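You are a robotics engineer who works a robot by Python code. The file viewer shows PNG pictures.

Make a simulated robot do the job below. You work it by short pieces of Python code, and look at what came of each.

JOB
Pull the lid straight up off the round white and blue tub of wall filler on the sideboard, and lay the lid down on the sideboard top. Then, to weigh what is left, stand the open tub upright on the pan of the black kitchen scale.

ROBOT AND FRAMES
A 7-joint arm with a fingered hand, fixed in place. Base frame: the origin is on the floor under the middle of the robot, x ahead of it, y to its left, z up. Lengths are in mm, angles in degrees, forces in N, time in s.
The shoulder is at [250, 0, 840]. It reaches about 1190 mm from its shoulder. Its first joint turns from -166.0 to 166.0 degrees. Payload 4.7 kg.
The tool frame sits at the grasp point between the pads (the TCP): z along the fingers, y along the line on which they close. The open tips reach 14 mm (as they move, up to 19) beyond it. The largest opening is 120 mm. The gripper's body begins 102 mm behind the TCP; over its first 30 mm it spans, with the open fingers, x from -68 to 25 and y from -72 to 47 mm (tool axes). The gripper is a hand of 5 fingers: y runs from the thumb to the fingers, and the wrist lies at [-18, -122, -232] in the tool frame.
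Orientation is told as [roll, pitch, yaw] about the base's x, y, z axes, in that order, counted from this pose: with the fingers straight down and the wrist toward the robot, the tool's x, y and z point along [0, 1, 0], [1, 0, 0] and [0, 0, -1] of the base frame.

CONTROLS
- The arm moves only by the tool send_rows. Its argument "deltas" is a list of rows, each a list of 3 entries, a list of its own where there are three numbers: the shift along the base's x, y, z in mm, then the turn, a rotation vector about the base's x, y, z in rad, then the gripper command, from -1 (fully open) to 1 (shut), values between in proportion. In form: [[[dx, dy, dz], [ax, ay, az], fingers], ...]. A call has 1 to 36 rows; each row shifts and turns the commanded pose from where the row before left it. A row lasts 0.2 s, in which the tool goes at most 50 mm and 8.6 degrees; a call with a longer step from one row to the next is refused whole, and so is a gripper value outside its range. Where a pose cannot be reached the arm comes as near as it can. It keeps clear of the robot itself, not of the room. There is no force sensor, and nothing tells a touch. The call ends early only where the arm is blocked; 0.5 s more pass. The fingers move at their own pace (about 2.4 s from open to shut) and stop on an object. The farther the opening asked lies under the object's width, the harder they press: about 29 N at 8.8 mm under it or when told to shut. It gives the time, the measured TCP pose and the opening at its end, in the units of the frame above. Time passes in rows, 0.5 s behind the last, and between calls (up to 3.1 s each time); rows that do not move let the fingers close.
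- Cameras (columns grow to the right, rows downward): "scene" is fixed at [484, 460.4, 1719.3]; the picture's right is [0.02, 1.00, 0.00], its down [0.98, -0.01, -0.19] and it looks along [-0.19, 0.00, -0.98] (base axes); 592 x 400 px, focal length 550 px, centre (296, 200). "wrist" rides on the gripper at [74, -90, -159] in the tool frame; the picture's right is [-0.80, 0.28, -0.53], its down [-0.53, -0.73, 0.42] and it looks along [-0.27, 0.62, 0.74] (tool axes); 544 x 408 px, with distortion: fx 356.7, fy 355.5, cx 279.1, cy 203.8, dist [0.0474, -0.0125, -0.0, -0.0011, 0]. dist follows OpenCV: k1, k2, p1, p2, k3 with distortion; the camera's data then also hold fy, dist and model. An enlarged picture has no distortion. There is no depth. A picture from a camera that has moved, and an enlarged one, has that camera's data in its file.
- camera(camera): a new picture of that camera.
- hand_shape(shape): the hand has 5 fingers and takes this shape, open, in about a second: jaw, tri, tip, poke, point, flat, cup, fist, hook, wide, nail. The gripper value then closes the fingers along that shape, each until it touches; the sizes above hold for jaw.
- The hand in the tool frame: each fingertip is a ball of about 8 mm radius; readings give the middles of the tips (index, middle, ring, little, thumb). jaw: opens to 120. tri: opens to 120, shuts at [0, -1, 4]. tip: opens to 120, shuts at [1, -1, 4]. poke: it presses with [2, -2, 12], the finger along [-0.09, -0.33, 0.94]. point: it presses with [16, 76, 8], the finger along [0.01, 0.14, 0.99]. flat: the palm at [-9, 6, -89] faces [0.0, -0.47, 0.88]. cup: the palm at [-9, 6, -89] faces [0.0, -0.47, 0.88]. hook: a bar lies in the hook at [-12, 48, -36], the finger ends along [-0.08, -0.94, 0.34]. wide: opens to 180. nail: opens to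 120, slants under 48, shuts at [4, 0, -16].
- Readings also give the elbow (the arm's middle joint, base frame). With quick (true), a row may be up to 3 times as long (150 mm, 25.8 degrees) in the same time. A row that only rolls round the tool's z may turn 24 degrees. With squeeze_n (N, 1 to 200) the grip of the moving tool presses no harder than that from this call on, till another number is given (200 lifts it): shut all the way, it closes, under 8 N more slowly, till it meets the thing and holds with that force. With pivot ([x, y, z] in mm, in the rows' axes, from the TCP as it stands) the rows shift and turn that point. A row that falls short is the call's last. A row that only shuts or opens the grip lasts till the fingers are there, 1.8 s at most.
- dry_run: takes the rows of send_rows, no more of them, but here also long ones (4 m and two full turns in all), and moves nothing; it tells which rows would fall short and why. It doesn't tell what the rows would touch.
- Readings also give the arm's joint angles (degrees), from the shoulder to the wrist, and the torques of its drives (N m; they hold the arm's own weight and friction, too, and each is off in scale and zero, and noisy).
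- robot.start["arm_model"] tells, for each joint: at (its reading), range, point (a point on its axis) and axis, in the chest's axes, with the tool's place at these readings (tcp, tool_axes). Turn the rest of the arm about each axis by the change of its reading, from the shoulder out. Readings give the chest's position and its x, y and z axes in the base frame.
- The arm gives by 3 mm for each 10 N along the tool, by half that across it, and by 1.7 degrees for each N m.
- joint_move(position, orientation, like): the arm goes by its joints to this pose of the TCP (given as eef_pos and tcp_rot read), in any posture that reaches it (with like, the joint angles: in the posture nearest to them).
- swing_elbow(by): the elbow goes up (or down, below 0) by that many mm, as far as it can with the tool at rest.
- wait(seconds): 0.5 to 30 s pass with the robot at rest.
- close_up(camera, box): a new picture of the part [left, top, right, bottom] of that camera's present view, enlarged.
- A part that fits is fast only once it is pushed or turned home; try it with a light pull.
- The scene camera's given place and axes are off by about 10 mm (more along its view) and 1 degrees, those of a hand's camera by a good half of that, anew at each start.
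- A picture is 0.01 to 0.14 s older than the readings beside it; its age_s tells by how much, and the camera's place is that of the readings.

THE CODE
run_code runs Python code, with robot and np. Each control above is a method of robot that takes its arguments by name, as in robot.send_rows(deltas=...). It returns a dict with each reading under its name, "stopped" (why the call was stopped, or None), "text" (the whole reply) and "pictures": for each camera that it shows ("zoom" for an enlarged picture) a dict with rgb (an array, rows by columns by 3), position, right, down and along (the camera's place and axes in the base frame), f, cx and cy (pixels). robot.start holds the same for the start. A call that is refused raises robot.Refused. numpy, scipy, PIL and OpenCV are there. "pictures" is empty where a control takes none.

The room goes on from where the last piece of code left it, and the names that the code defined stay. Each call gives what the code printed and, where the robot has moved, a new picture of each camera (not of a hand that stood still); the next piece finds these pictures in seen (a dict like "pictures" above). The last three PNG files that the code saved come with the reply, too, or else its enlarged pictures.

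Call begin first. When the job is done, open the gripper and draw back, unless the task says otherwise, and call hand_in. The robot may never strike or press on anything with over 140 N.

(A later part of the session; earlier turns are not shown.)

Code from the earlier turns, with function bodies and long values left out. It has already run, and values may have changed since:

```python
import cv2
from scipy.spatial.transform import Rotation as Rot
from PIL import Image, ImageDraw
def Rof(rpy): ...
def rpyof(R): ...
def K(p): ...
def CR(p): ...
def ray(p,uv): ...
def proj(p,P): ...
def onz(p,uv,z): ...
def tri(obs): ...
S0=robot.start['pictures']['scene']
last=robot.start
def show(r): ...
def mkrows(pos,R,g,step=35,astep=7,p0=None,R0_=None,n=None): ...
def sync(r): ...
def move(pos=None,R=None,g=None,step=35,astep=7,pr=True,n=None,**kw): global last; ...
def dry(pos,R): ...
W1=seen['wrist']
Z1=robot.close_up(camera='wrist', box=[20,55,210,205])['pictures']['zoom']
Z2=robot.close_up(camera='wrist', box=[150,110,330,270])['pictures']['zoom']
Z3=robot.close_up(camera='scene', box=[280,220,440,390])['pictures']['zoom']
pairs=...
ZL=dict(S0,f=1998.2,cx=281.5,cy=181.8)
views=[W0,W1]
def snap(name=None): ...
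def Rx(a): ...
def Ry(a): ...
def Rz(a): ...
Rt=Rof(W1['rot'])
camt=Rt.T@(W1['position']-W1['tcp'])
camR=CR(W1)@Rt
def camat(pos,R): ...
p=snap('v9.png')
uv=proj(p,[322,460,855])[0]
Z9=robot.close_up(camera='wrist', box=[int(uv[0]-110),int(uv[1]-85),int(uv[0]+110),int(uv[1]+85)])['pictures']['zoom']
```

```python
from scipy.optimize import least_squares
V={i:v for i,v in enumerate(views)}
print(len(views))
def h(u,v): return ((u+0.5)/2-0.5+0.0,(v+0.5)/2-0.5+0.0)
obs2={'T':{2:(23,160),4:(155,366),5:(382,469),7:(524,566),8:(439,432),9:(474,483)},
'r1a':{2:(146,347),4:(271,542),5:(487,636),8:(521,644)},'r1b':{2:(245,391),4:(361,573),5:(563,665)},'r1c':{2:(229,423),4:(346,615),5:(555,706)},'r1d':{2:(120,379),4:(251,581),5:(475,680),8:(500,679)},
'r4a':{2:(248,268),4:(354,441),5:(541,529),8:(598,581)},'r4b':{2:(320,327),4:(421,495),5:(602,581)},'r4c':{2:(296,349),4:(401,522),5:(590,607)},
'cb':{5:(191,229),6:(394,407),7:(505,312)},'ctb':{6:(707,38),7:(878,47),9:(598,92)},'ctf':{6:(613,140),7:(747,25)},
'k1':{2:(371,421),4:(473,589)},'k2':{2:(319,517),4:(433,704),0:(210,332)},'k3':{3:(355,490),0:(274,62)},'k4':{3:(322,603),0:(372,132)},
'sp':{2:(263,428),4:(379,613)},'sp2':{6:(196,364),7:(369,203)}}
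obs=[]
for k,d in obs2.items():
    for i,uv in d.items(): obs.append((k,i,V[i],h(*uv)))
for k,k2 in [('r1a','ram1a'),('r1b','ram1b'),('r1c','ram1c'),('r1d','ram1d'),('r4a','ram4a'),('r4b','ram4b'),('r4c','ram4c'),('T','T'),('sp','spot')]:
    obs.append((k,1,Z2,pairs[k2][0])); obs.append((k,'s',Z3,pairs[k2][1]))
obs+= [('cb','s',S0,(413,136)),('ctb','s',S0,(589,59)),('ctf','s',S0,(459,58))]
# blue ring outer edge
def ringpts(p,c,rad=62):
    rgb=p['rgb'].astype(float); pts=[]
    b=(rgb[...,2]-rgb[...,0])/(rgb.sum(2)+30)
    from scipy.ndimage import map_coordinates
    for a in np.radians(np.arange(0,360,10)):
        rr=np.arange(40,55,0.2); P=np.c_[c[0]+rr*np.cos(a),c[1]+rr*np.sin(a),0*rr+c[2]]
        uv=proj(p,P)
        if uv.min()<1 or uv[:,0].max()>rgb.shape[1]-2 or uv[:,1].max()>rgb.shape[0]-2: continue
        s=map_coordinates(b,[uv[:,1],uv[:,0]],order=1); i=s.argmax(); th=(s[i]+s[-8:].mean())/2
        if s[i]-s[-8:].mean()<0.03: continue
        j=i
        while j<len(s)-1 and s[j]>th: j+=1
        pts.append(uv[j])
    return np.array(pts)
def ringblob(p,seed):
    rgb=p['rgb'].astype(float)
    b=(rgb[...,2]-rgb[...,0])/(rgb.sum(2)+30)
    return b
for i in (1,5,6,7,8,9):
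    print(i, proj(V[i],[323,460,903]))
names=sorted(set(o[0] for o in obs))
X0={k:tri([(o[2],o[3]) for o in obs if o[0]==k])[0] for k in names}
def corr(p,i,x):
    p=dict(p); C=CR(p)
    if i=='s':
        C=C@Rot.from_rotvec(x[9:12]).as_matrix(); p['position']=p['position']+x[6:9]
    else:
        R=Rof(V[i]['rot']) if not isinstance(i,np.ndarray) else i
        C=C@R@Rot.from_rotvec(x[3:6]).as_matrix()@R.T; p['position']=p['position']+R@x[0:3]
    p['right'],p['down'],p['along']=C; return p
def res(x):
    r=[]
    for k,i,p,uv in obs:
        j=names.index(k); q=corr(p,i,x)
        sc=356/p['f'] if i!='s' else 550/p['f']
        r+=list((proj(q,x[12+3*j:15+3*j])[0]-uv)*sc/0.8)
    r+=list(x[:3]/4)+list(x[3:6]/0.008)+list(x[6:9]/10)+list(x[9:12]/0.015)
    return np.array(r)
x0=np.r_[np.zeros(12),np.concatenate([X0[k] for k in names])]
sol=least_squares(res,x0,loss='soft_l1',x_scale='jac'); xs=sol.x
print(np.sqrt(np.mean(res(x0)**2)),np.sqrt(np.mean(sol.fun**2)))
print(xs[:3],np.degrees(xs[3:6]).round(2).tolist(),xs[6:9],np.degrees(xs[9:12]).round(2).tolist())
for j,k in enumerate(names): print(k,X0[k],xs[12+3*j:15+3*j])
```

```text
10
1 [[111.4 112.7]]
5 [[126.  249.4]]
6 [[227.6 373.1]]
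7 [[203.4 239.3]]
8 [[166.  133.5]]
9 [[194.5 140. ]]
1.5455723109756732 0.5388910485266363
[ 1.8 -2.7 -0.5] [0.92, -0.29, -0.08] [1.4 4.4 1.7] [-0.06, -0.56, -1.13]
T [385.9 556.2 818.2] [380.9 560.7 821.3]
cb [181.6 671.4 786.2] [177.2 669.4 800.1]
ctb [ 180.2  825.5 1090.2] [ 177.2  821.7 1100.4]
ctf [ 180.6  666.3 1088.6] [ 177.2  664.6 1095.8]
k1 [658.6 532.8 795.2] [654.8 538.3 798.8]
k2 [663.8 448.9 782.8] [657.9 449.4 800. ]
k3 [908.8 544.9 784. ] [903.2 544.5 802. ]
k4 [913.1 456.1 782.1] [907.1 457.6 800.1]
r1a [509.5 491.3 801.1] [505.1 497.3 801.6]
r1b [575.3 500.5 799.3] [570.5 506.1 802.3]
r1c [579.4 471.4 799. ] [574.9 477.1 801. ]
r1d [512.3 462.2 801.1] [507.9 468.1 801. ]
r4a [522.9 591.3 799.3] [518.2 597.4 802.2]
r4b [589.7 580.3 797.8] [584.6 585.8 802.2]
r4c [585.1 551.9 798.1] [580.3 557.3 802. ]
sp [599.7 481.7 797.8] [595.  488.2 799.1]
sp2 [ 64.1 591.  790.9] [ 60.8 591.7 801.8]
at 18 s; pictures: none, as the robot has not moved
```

```python
def cw(p,rot=None):
    return corr(p,Rof(last['tcp_rot'] if rot is None else rot),xs)
def cs(p): return corr(p,'s',xs)
VC={i:corr(V[i],i,xs) for i in V}
Z9c=corr(Z9,9,xs);Z1c=corr(Z1,1,xs);ZLc=cs(ZL)
print('P',tri([(Z1c,(331,156)),(ZLc,(327,236))]))
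print('wall',tri([(Z1c,(272,163)),(ZLc,(275,200))]))
def circ(c,r,n=120):
    a=np.linspace(0,2*np.pi,n); return np.c_[c[0]+r*np.cos(a),c[1]+r*np.sin(a),0*a+c[2]]
c=np.array([319.,464,906]); rr=47
for it in range(3):
    RP=[(p,ringpts(p,c)) for p in [VC[1],VC[5],VC[7],VC[8],Z1c,cs(S0)]]
    def rres(y):
        o=[]
        for p,pts in RP:
            for uv in pts:
                X=onz(p,uv,y[2]); o.append(np.hypot(X[0]-y[0],X[1]-y[1])-y[3])
        return np.array(o)
    s=least_squares(rres,np.r_[c,rr],loss='soft_l1',f_scale=0.5); c=s.x[:3];rr=s.x[3]; print(s.x,np.median(abs(s.fun)),[len(a[1]) for a in RP])
def overlay(p,curves=(),pts=(),name='o.png',sc=2):
    im=Image.fromarray(p['rgb']); im=im.resize((im.width*sc,im.height*sc),Image.LANCZOS); d=ImageDraw.Draw(im)
    for cv_ in curves:
        uv=(proj(p,cv_)+0.5)*sc-0.5
        for u in uv: d.ellipse([u[0]-1,u[1]-1,u[0]+1,u[1]+1],fill=(255,0,0))
    for P in pts:
        u=(proj(p,P)[0]+0.5)*sc-0.5; d.ellipse([u[0]-3,u[1]-3,u[0]+3,u[1]+3],fill=(255,255,0))
    im.save(name)
cx,cy=c[:2]
cur=[circ(c,rr),circ([cx,cy,c[2]+1],57.5),circ([cx,cy,c[2]-10],57.5),circ([cx,cy,801],48)]
overlay(Z9c,cur,name='o1.png');overlay(Z1c,cur,name='o2.png')
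def tipsb(r):
    return np.array(r['eef_pos'])+np.array(r['fingertips'])@Rof(r['tcp_rot']).T
overlay(VC[9],cur,tipsb(last),name='o3.png')
```

```text
P (array([338.5, 483.8, 908.6]), [np.float64(0.09286956732246382), np.float64(0.09286956732250846)])
wall (array([324.4, 462.3, 910.6]), [np.float64(0.6244091906932396), np.float64(0.6244091906932102)])
[318.8 462.2 908.6  48.3] 0.3531719470962855 [36, 36, 36, 35, 36, 12]
[318.9 461.8 909.1  48.3] 0.39124523954501456 [36, 36, 36, 36, 36, 10]
[318.9 461.8 909.2  48.3] 0.4032858925708993 [36, 36, 36, 36, 36, 11]
at 18 s; pictures: o1.png, o2.png, o3.png
```

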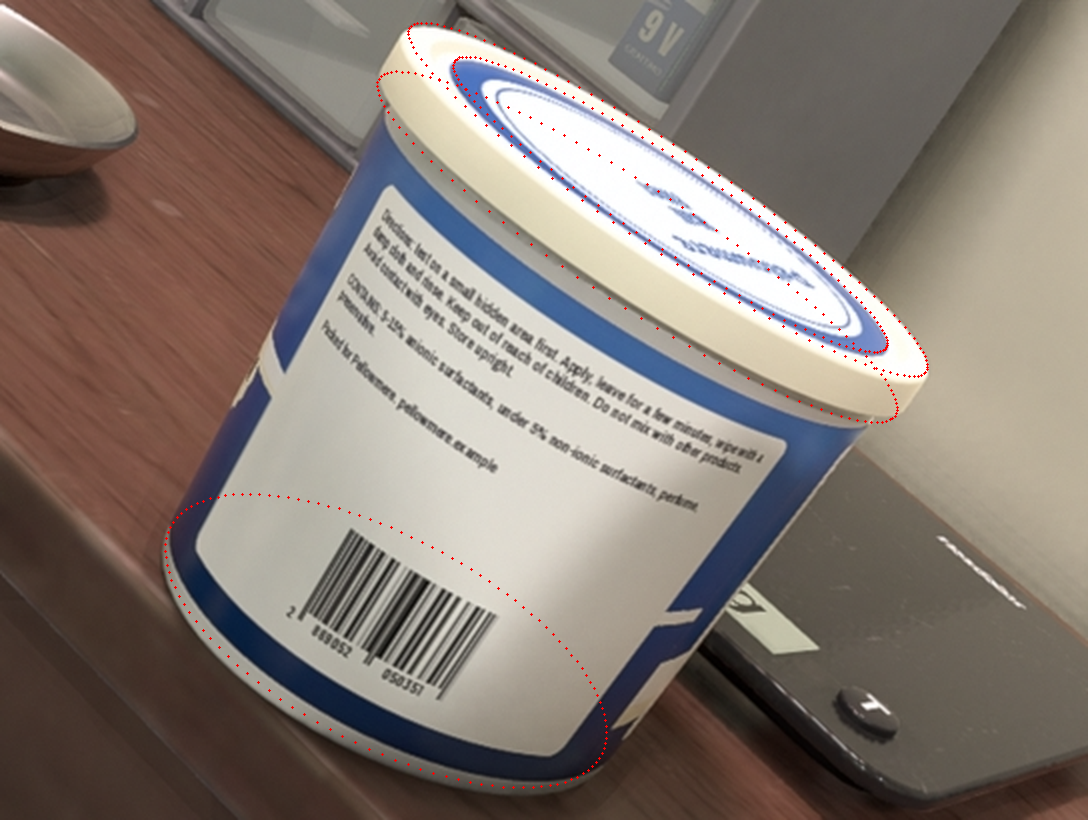

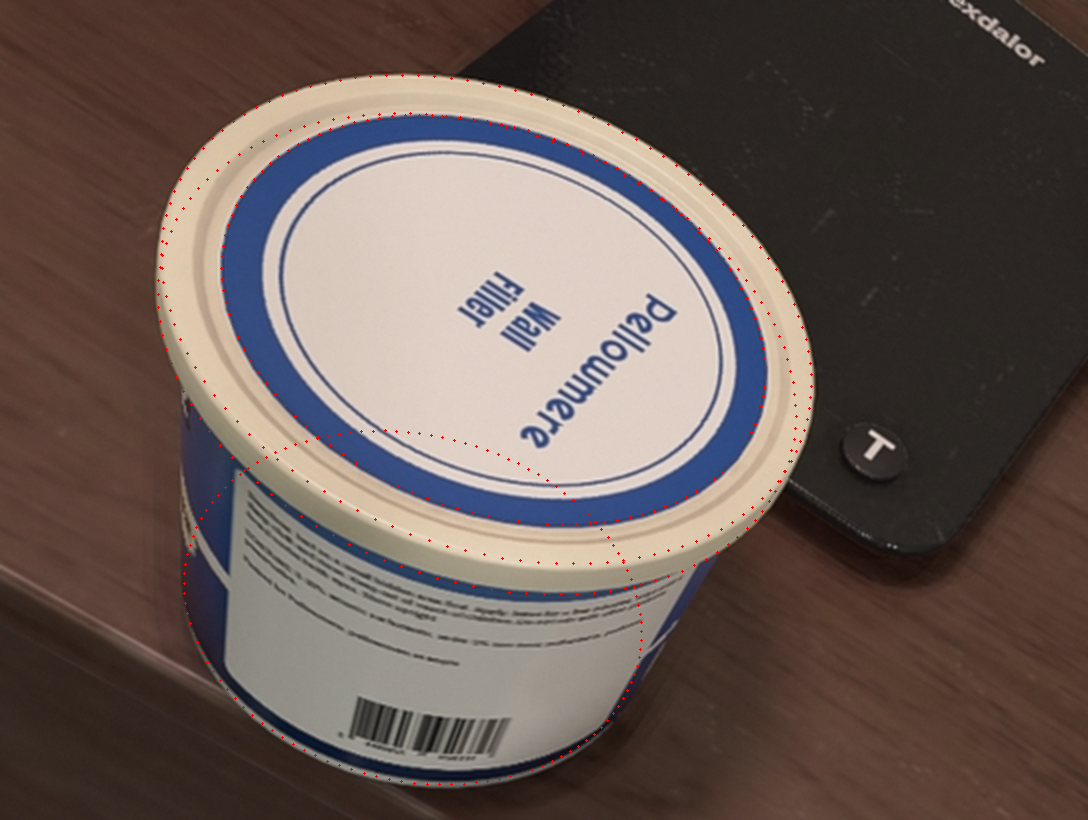

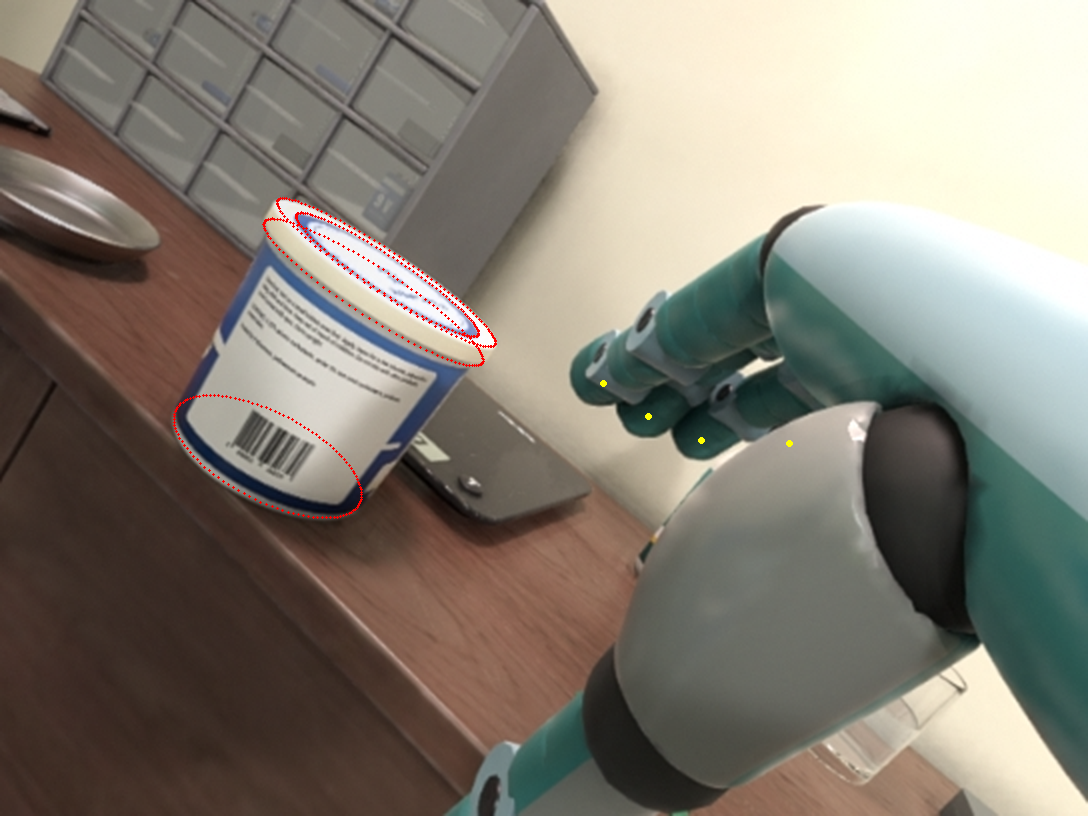

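```python
def ortho(p,z,xr=(-20,700),yr=(380,860),s=1.6):
    xs_=np.arange(xr[0],xr[1],1/s);ys_=np.arange(yr[1],yr[0],-1/s)
    X,Y=np.meshgrid(xs_,ys_);P=np.c_[X.ravel(),Y.ravel(),np.full(X.size,z)]
    c_=(P-p['position'])@CR(p).T; n=c_[:,:2]/c_[:,2:]
    d=np.array(p.get('dist',np.zeros(5))); r2=(n**2).sum(1); n=n*(1+d[0]*r2+d[1]*r2**2)[:,None]
    u=(n[:,0]*p['f']+p['cx']).reshape(X.shape).astype('f4');v=(n[:,1]*p.get('fy',p['f'])+p['cy']).reshape(X.shape).astype('f4')
    im=Image.fromarray(cv2.remap(p['rgb'],u,v,cv2.INTER_CUBIC));dr=ImageDraw.Draw(im)
    for x in range(int(np.ceil(xr[0]/50)*50),xr[1],50): dr.line([((x-xr[0])*s,0),((x-xr[0])*s,im.height)],fill=(255,255,0),width=1);dr.text(((x-xr[0])*s+2,2),str(x),fill=(255,0,0))
    for y in range(int(np.ceil(yr[0]/50)*50),yr[1],50): dr.line([(0,(yr[1]-y)*s),(im.width,(yr[1]-y)*s)],fill=(255,255,0),width=1);dr.text((2,(yr[1]-y)*s+2),str(y),fill=(255,0,0))
    return im
ortho(cs(S0),800).save('m1.png')
ortho(cs(S0),818,xr=(220,460),yr=(500,800),s=3).save('m2.png')
for nm,(a,b) in {'H':((405,263),(210,167)),'r':((438,292),(256,198))}.items():
    print(nm,tri([(VC[5],h(*a)),(VC[4],h(*b))]))
```

```text
H (array([315.2, 727.8, 833.9]), [np.float64(2.188244382230486), np.float64(2.1882443822307382)])
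r (array([350.2, 738.3, 818.6]), [np.float64(0.34777138461852297), np.float64(0.3477713846184782)])
at 18 s; pictures: m1.png, m2.png
```

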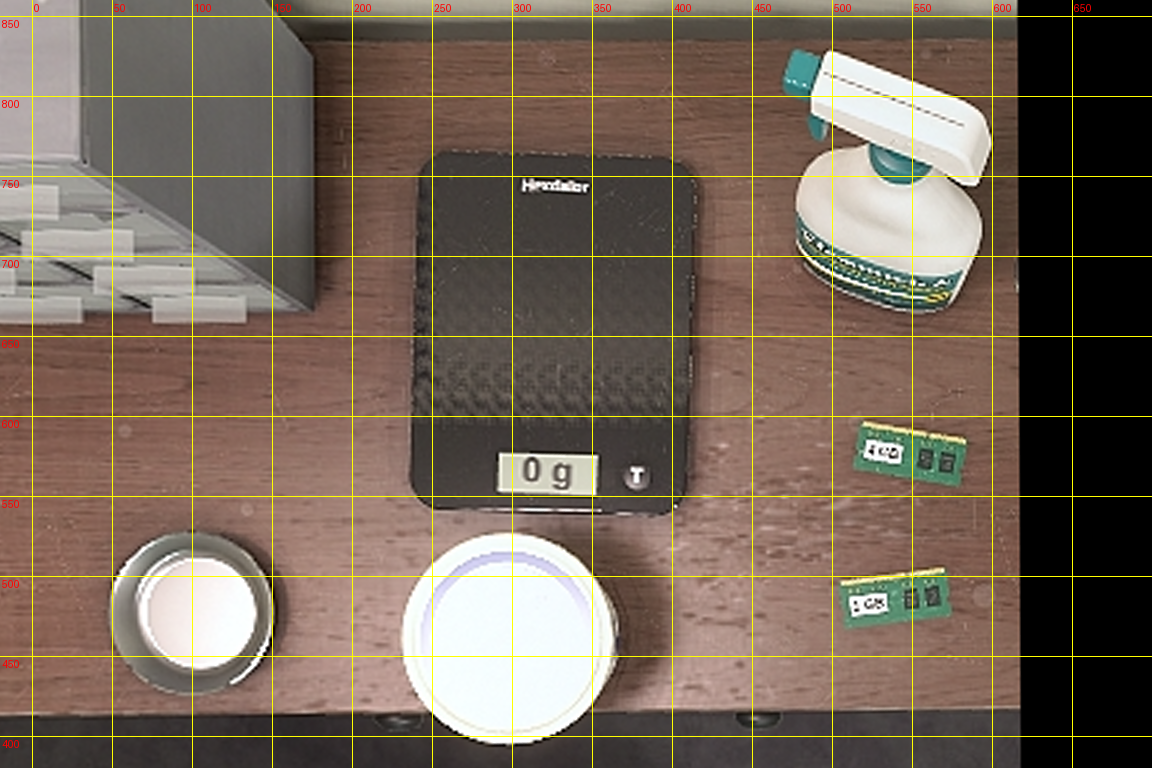

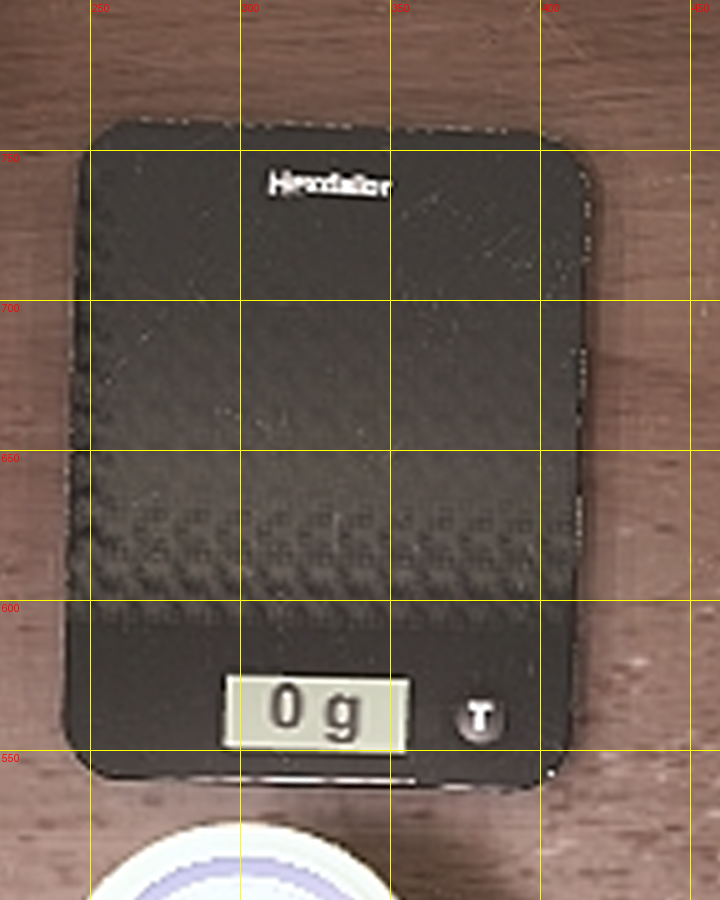

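```python
RG=Rof([0,0,90])
move([480,340,1010],Rz(15)@Rx(15)@RG,pr=False)
move([440,340,1010],RG,pr=False)
r=robot.hand_shape(shape='wide'); show(r)
for g in (-0.8,-0.6,-0.45,-0.3,-0.2):
    r=move(g=g,n=2,pr=False); print(g,r['gripper_width'],r['fingertips'])
r=move(g=-0.65,n=3)
for P in ([314,462.5,908],[436,480,808],[324,665,910]): dry(P,RG)
```

```text
t 21.7 pos [439.2, 341.1, 1010.6] rot [-0.3, -0.2, 89.8] w 178.2 stop None
  q [-46.7, -26.9, 12.2, 118.5, 31.6, 51.6, -57.7] tau [-1.02, -4.13, -12.22, -14.59, 1.17, -0.95, -0.14] elbow [156.6, -96.1, 1305.2]
  tips [[7.2, 96.7, -18.4], [-13.4, 96.8, -15.7], [-32.8, 97.0, -20.6], [-53.6, 91.4, -44.9], [-0.4, -99.1, -17.9]]
-0.8 162.1 [[7.5, 89.3, -9.9], [-12.2, 89.8, -9.8], [-32.3, 89.9, -14.1], [-52.9, 86.0, -37.6], [-0.1, -91.3, -10.8]]
-0.6 144.4 [[7.4, 79.4, -3.3], [-13.1, 80.4, -1.8], [-33.9, 81.1, -6.6], [-50.9, 79.9, -30.8], [0.1, -81.1, -4.2]]
-0.45 130.3 [[6.5, 74.6, 1.1], [-13.8, 73.7, 2.2], [-32.1, 73.4, -2.7], [-50.7, 72.1, -25.9], [1.4, -73.7, -0.1]]
-0.3 115.7 [[6.9, 65.6, 5.1], [-13.1, 67.2, 5.0], [-31.7, 67.7, -0.3], [-51.1, 66.1, -21.3], [0.5, -67.6, 2.9]]
-0.2 106.0 [[7.3, 60.5, 4.8], [-13.4, 61.8, 5.5], [-31.9, 63.3, -0.3], [-51.5, 61.1, -19.0], [0.3, -61.4, 3.4]]
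t 30.0 pos [439.1, 341.1, 1010.5] rot [-0.2, -0.1, 89.8] w 148.7 stop None
  q [-46.7, -26.9, 12.2, 118.5, 31.5, 51.6, -57.7] tau [-1.19, -4.07, -12.35, -14.89, 1.11, -0.86, -0.1] elbow [156.6, -96.1, 1305.2]
  tips [[7.2, 82.8, -4.9], [-13.2, 83.2, -4.0], [-32.4, 83.4, -8.5], [-51.2, 79.1, -31.4], [0.2, -84.2, -5.8]]
every row is in reach
fingertips at the last pose, as now bent (base frame): [[306.0, 545.0, 913.0], [326.0, 545.0, 912.0], [345.0, 545.0, 917.0], [364.0, 541.0, 939.0], [313.0, 378.0, 914.0]]
every row is in reach
fingertips at the last pose, as now bent (base frame): [[428.0, 563.0, 813.0], [448.0, 563.0, 812.0], [467.0, 563.0, 817.0], [486.0, 559.0, 839.0], [435.0, 396.0, 814.0]]
every row is in reach
fingertips at the last pose, as now bent (base frame): [[317.0, 748.0, 914.0], [337.0, 748.0, 914.0], [356.0, 748.0, 919.0], [375.0, 744.0, 941.0], [323.0, 581.0, 916.0]]
at 30 s; pictures: scene, wrist
```

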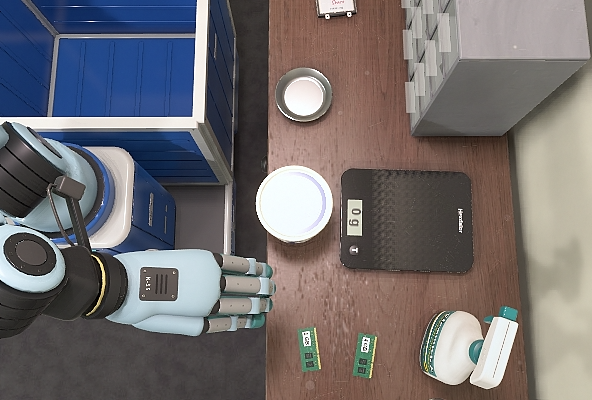

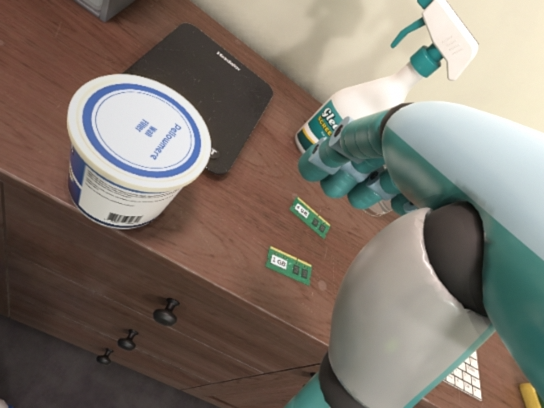

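```python
move([314,462,1000],RG,pr=False)
r=move([314,462,940],RG,step=20)
p=cw(snap())
LID=np.array([319,462,909.5])
cur=[circ(c,rr),circ([319,462,909.5],58),circ([319,462,899.5],58)]
overlay(p,cur,tipsb(last),name='o1.png')
Zs=cs(robot.close_up(camera='scene', box=[220,140,370,260])['pictures']['zoom'])
overlay(Zs,cur,tipsb(last),name='o2.png')
```

```text
t 33.0 pos [313.1, 460.5, 940.2] rot [-0.2, -0.2, 89.8] w 148.7 stop None
  q [-76.8, -20.8, 16.4, 119.2, 15.6, 29.7, -24.2] tau [-1.32, -7.49, -14.66, -14.3, 0.47, -1.5, -0.12] elbow [235.4, -60.1, 1312.9]
  tips [[7.2, 82.8, -4.9], [-13.2, 83.2, -4.0], [-32.4, 83.4, -8.5], [-51.5, 79.1, -31.8], [0.2, -84.2, -5.8]]
Traceback (most recent call last):
  File "code14", line 4, in <module>
    p=cw(snap())
  File "code11", line 3, in cw
    return corr(p,Rof(last['tcp_rot'] if rot is None else rot),xs)
  File "code10", line 43, in corr
    if i=='s':
       ^^^^^^
ValueError: The truth value of an array with more than one element is ambiguous. Use a.any() or a.all()
at 33 s; pictures: scene, wrist
```

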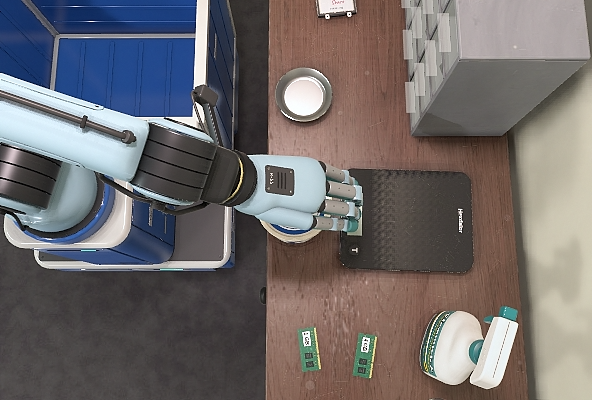

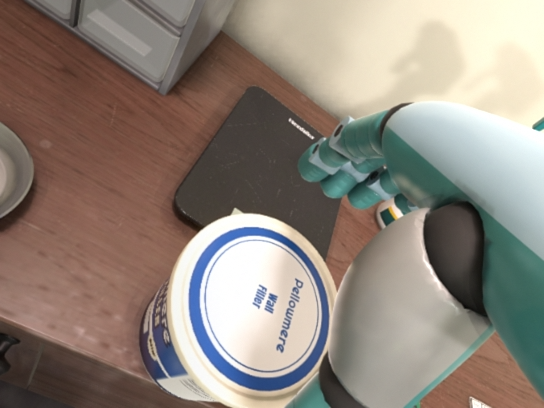

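```python
def corr(p,i,x):
    p=dict(p); C=CR(p)
    if isinstance(i,str):
        C=C@Rot.from_rotvec(x[9:12]).as_matrix(); p['position']=p['position']+x[6:9]
    else:
        R=i if isinstance(i,np.ndarray) else Rof(V[i]['rot'])
        C=C@R@Rot.from_rotvec(x[3:6]).as_matrix()@R.T; p['position']=p['position']+R@x[0:3]
    p['right'],p['down'],p['along']=C; return p
p=cw(views[-1])
cur=[circ(c,rr),circ([319,462,909.5],58),circ([319,462,899.5],58)]
overlay(p,cur,tipsb(last),name='o1.png')
Zs=cs(robot.close_up(camera='scene', box=[220,140,370,260])['pictures']['zoom'])
overlay(Zs,cur,tipsb(last),name='o2.png')
RP=[(p,ringpts(p,c))]
s=least_squares(rres,np.r_[c,rr],loss='soft_l1',f_scale=0.5);print(s.x)
s=least_squares(lambda y:rres(np.r_[y,rr]),c,loss='soft_l1',f_scale=0.5);print(s.x)
```

```text
[ 237.3  368.1 1097.7    0. ]
[320.8 461.1 909.3]
at 33 s; pictures: o1.png, o2.png
```

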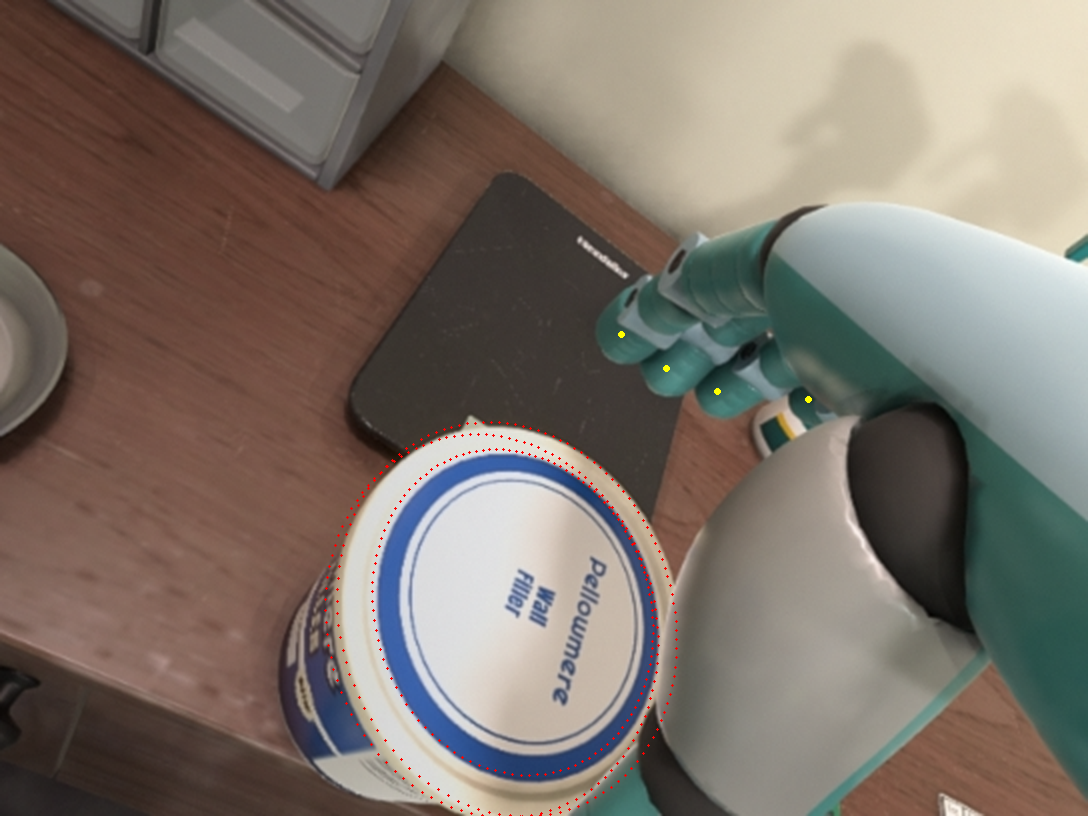

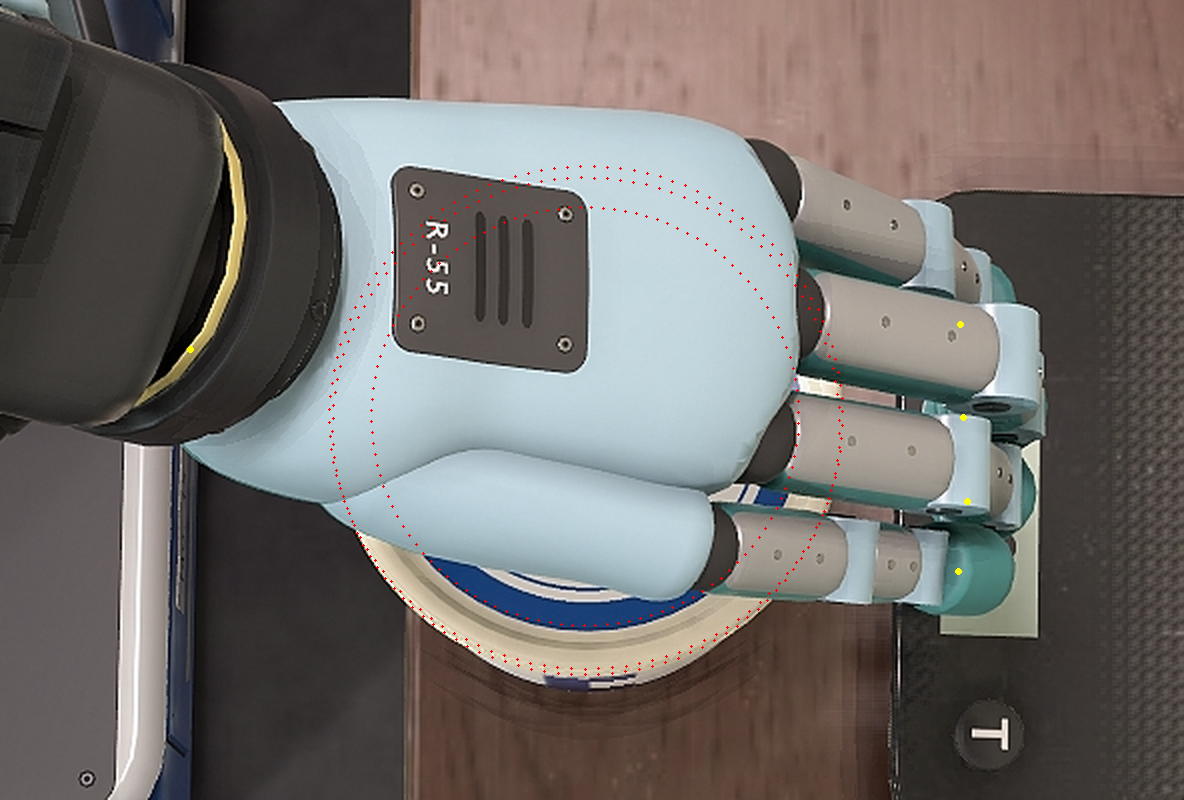

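```python
r=move([315.5,463,906.5],RG,step=10)
r=move(g=-0.43,n=3)
p=cw(snap()); overlay(p,cur,tipsb(last),name='o1.png'); print(tipsb(last))
```

```text
t 34.3 pos [315.2, 462.3, 905.9] rot [-0.2, -0.2, 89.8] w 148.7 stop None
  q [-76.5, -20.4, 18.9, 120.9, 18.4, 25.3, -27.5] tau [-1.69, -7.88, -14.87, -14.0, 0.42, -1.48, -0.11] elbow [238.3, -47.1, 1313.3]
  tips [[7.2, 82.8, -4.9], [-13.2, 83.2, -4.0], [-32.4, 83.4, -8.5], [-51.5, 79.1, -31.8], [0.2, -84.2, -5.8]]
t 36.1 pos [315.1, 462.2, 906.0] rot [-0.2, -0.2, 89.8] w 128.3 stop None
  q [-76.6, -20.4, 18.9, 120.9, 18.4, 25.3, -27.5] tau [-1.17, -7.26, -15.11, -14.44, 0.34, -1.38, -0.09] elbow [238.3, -47.1, 1313.3]
  tips [[8.3, 73.3, 0.8], [-13.1, 73.2, 1.3], [-32.1, 73.1, -2.7], [-49.8, 70.7, -25.2], [-0.2, -74.4, -0.3]]
[[307.1 535.5 905.4]
 [328.5 535.4 905. ]
 [347.4 535.2 909.1]
 [365.1 532.6 931.6]
 [315.  387.8 906. ]]
at 36 s; pictures: scene, wrist, o1.png
```

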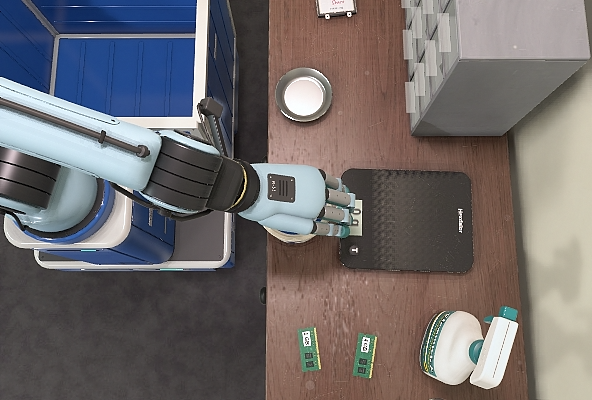

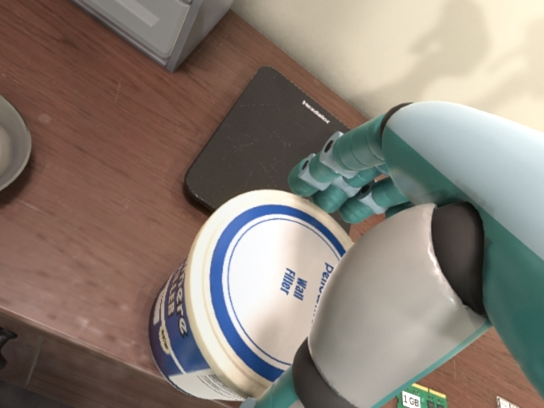

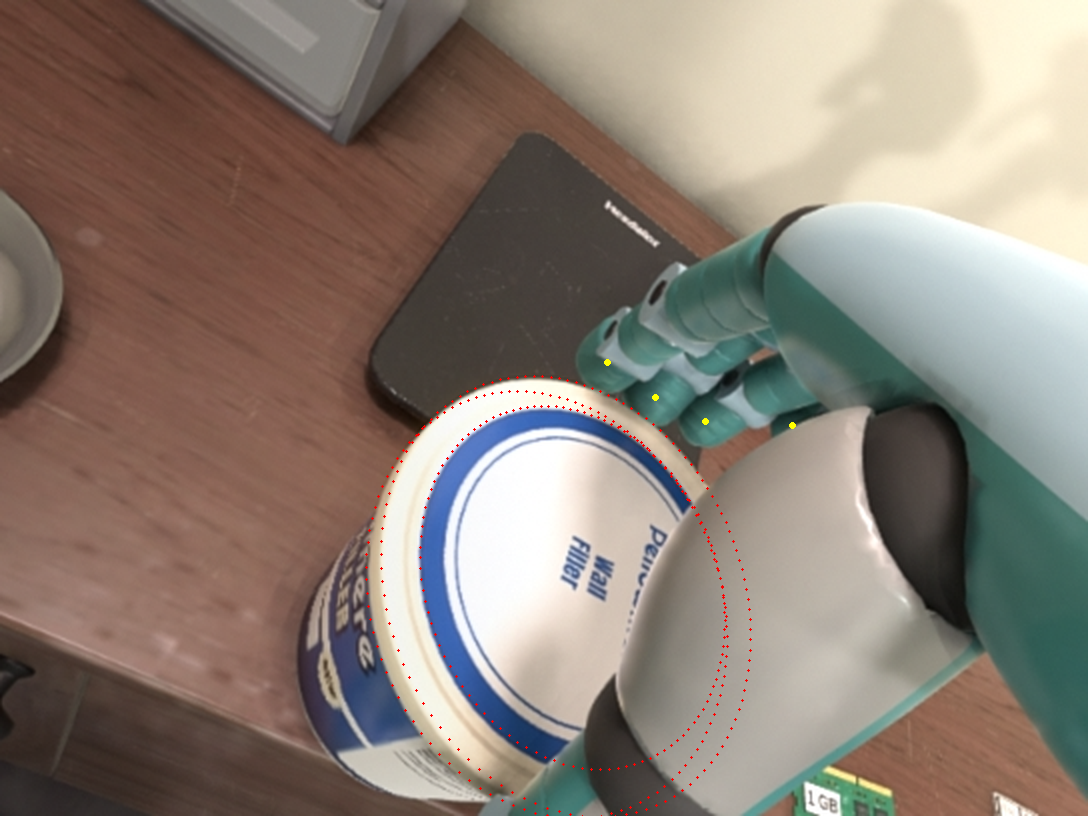

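```python
r=move([315.5,463,907.5],RG,pr=False)
r=move(g=-0.33,n=2,squeeze_n=20)
r=move(g=0.1,n=4,squeeze_n=20)
p=cw(snap()); overlay(p,cur,tipsb(last),name='o1.png'); print(tipsb(last)); print(r['text'])
```

```text
t 37.9 pos [315.6, 462.6, 907.0] rot [-0.3, -0.2, 89.8] w 116.0 stop None
  q [-76.6, -20.4, 18.8, 120.8, 18.2, 25.5, -27.3] tau [-1.17, -6.7, -14.5, -14.22, 0.42, -1.62, -0.16] elbow [240.1, -49.6, 1311.7]
  tips [[8.2, 67.3, 4.0], [-12.7, 66.6, 3.9], [-33.2, 61.8, -0.1], [-50.8, 61.8, -20.4], [0.1, -67.6, 2.5]]
t 39.1 pos [313.7, 462.2, 909.9] rot [-0.2, -0.3, 89.8] w 116.1 stop None
  q [-76.6, -20.5, 18.8, 120.8, 18.3, 25.5, -27.3] tau [0.08, -6.11, -12.8, -12.59, 0.1, -1.54, -0.23] elbow [236.2, -50.5, 1313.5]
  tips [[7.3, 66.1, 5.3], [-13.3, 64.5, 4.4], [-33.2, 61.8, -0.1], [-50.9, 61.3, -18.7], [0.1, -65.4, 4.6]]
[[306.6 528.4 904.9]
 [327.2 526.7 905.9]
 [347.1 523.9 910.4]
 [364.7 523.2 929.1]
 [313.4 396.8 905. ]]
time: 39.1
eef_pos: [313.7, 462.2, 909.9]
tcp_rot: [-0.2, -0.3, 89.8]
gripper_width: 116.1
shape: wide
fingertips: [[7.3, 66.1, 5.3], [-13.3, 64.5, 4.4], [-33.2, 61.8, -0.1], [-50.9, 61.3, -18.7], [0.1, -65.4, 4.6]]
joint angles: [-76.6, -20.5, 18.8, 120.8, 18.3, 25.5, -27.3]
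joint torques: [0.08, -6.11, -12.8, -12.59, 0.1, -1.54, -0.23]
elbow: [236.2, -50.5, 1313.5]
joints allow a turn about the tool's z of: [0.0, -160.0]
chest position: [249.6, -0.3, 840.7]
chest axes: [[1.0, 0.0, 0.0], [0.0, 1.0, 0.0001], [0.0, -0.0001, 1.0]]
at 39 s; pictures: scene, wrist, o1.png
```

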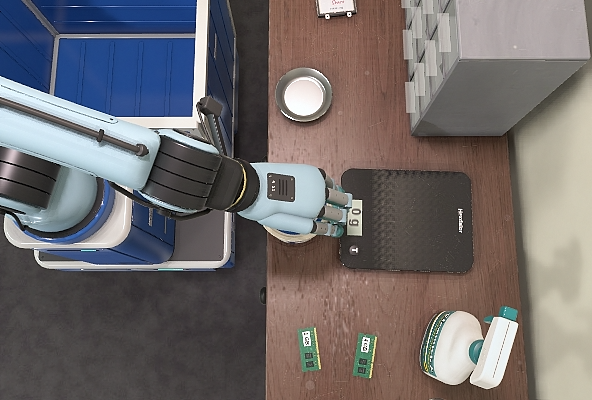

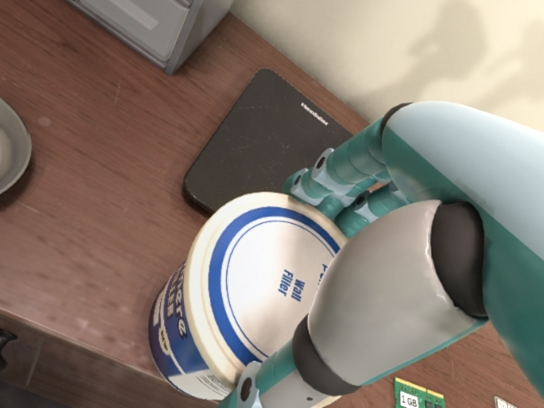

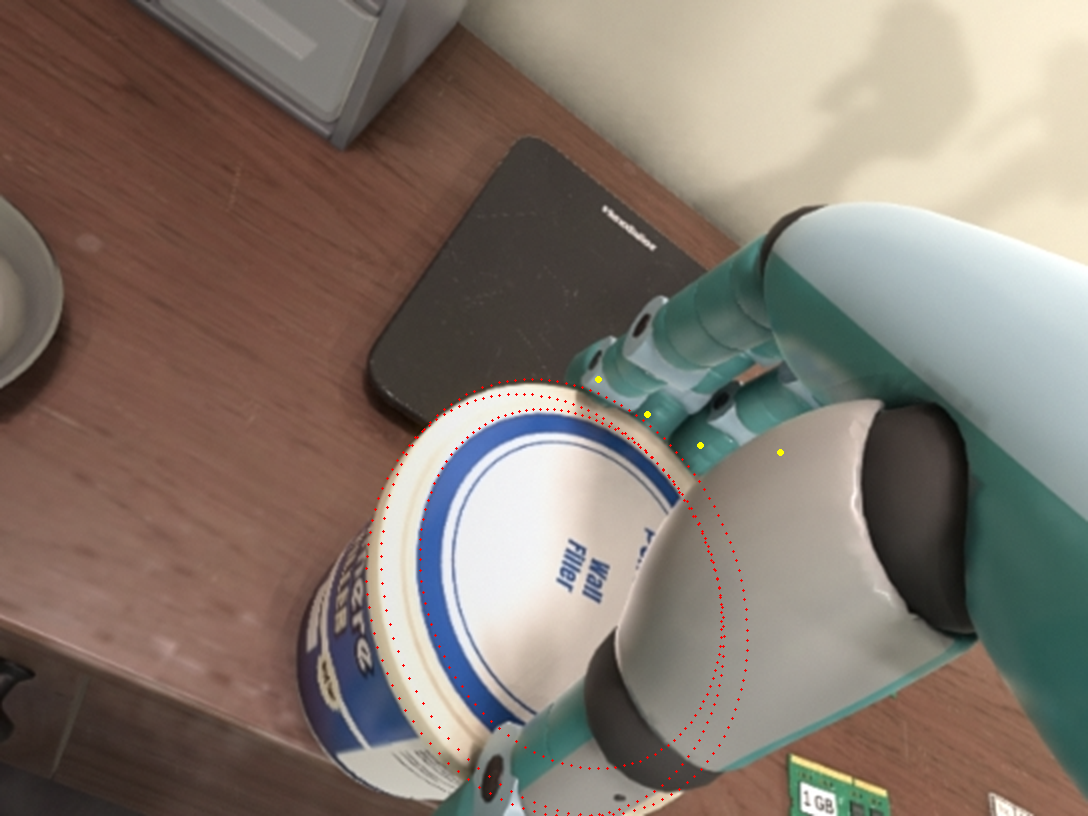

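```python
def look(name='o1.png',extra=()):
    p=cw(snap()); overlay(p,list(cur)+[circ([319.5,461.5,800.5],49)]+list(extra),tipsb(last),name=name); return p
def lidfit(p,c0):
    global RP
    cc=np.array(c0,float)
    for it in range(2):
        RP=[(p,ringpts(p,cc))]
        s=least_squares(lambda y:rres(np.r_[y,rr]),cc,loss='cauchy',f_scale=0.5);cc=s.x
    return cc,len(RP[0][1]),np.median(abs(s.fun))
for z in (911,915):
    r=move([315.5,463,z],RG,step=2)
    p=look('o%d.png'%z); print(lidfit(p,[320,461,last['eef_pos'][2]-1]))
```

```text
t 39.7 pos [313.5, 461.7, 907.6] rot [-0.2, -0.2, 89.7] w 116.5 stop None
  q [-76.6, -20.5, 18.7, 120.8, 18.1, 25.7, -27.0] tau [-1.16, -6.75, -15.09, -14.49, 0.1, -1.47, -0.14] elbow [236.2, -50.5, 1313.5]
  tips [[7.3, 66.1, 5.3], [-13.3, 64.5, 4.4], [-33.2, 61.8, -0.1], [-50.9, 61.3, -18.7], [0.1, -65.4, 4.6]]
(array([319.1, 461.1, 908.9]), 24, np.float64(0.05610669049101702))
t 40.4 pos [313.9, 462.6, 913.2] rot [-0.1, 0.2, 89.7] w 116.2 stop None
  q [-76.6, -20.4, 18.3, 120.4, 17.5, 26.4, -26.4] tau [-1.15, -8.01, -16.88, -16.12, 0.22, -1.87, -0.15] elbow [240.1, -49.0, 1315.1]
  tips [[7.9, 64.2, 4.9], [-13.3, 64.5, 4.4], [-33.2, 61.8, -0.1], [-50.9, 61.3, -18.7], [-1.2, -64.1, 3.9]]
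(array([320.5, 461.1, 910.4]), 23, np.float64(0.08004596748799742))
at 40 s; pictures: scene, wrist, o911.png, o915.png
```

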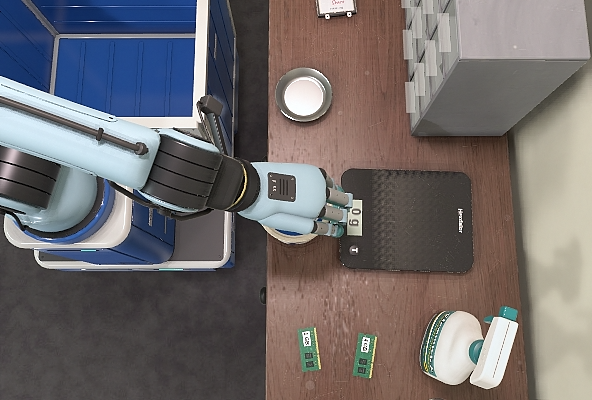

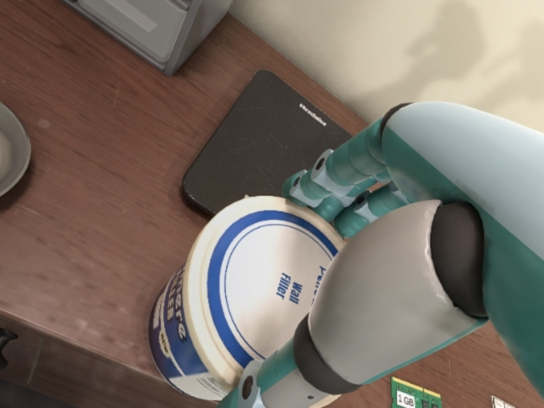

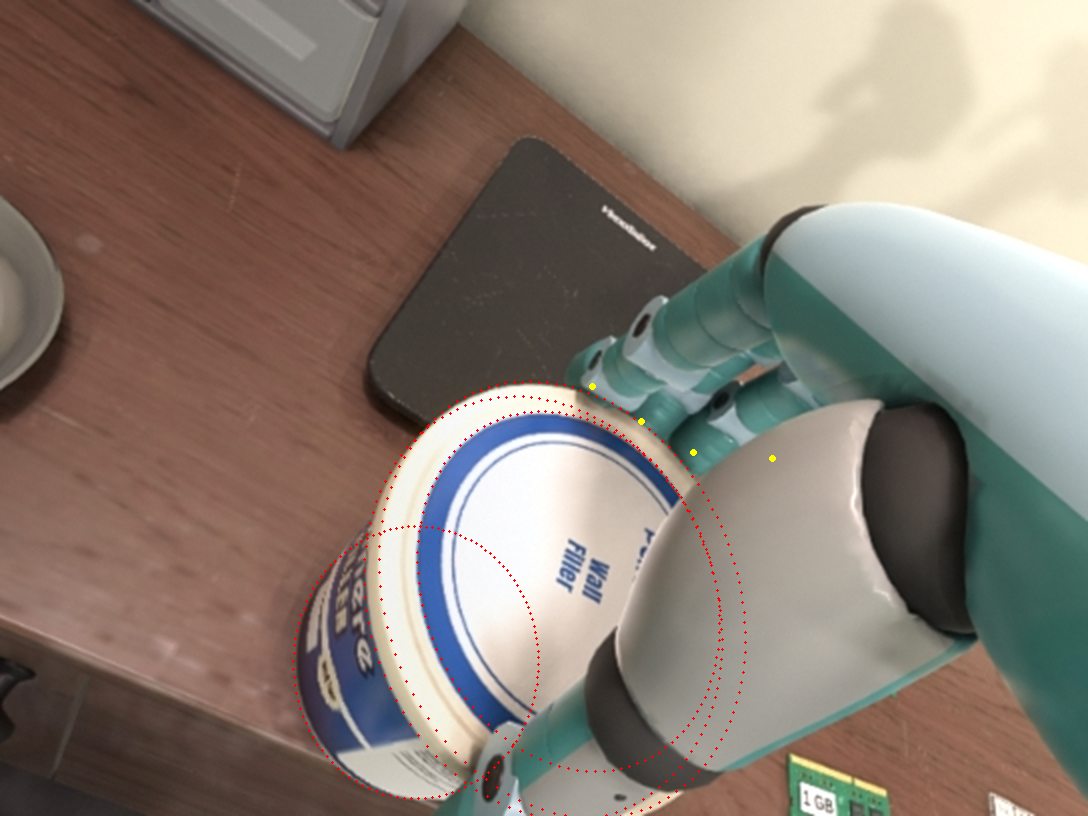

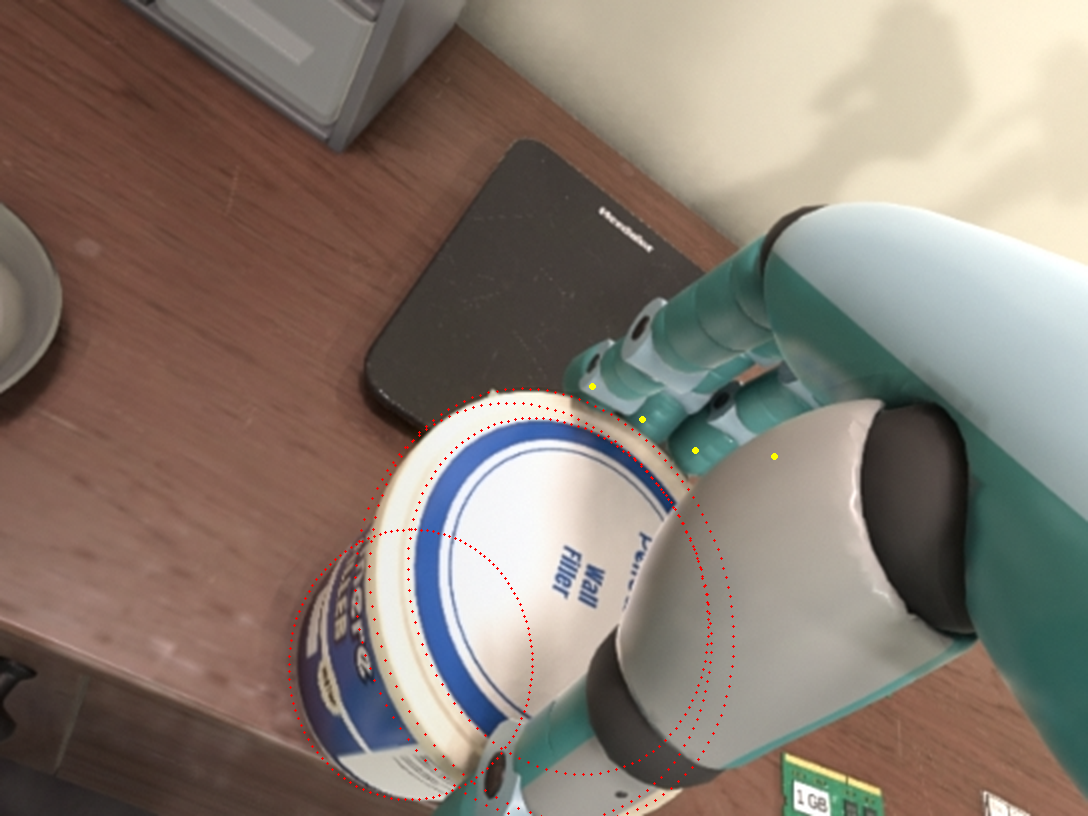

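```python
Za=cw(robot.close_up(camera='wrist', box=[130,240,330,408])['pictures']['zoom'])
overlay(Za,list(cur)+[circ([319.5,461.5,800.5],49)],tipsb(last),name='o1.png')
Zb=cw(robot.close_up(camera='wrist', box=[250,140,400,260])['pictures']['zoom'])
overlay(Zb,[],tipsb(last),name='o2.png')
Zs=cs(robot.close_up(camera='scene', box=[240,170,360,260])['pictures']['zoom'])
overlay(Zs,list(cur)+[circ([319.5,461.5,800.5],49)],tipsb(last),name='o3.png')
```

```text
at 40 s; pictures: o1.png, o2.png, o3.png
```

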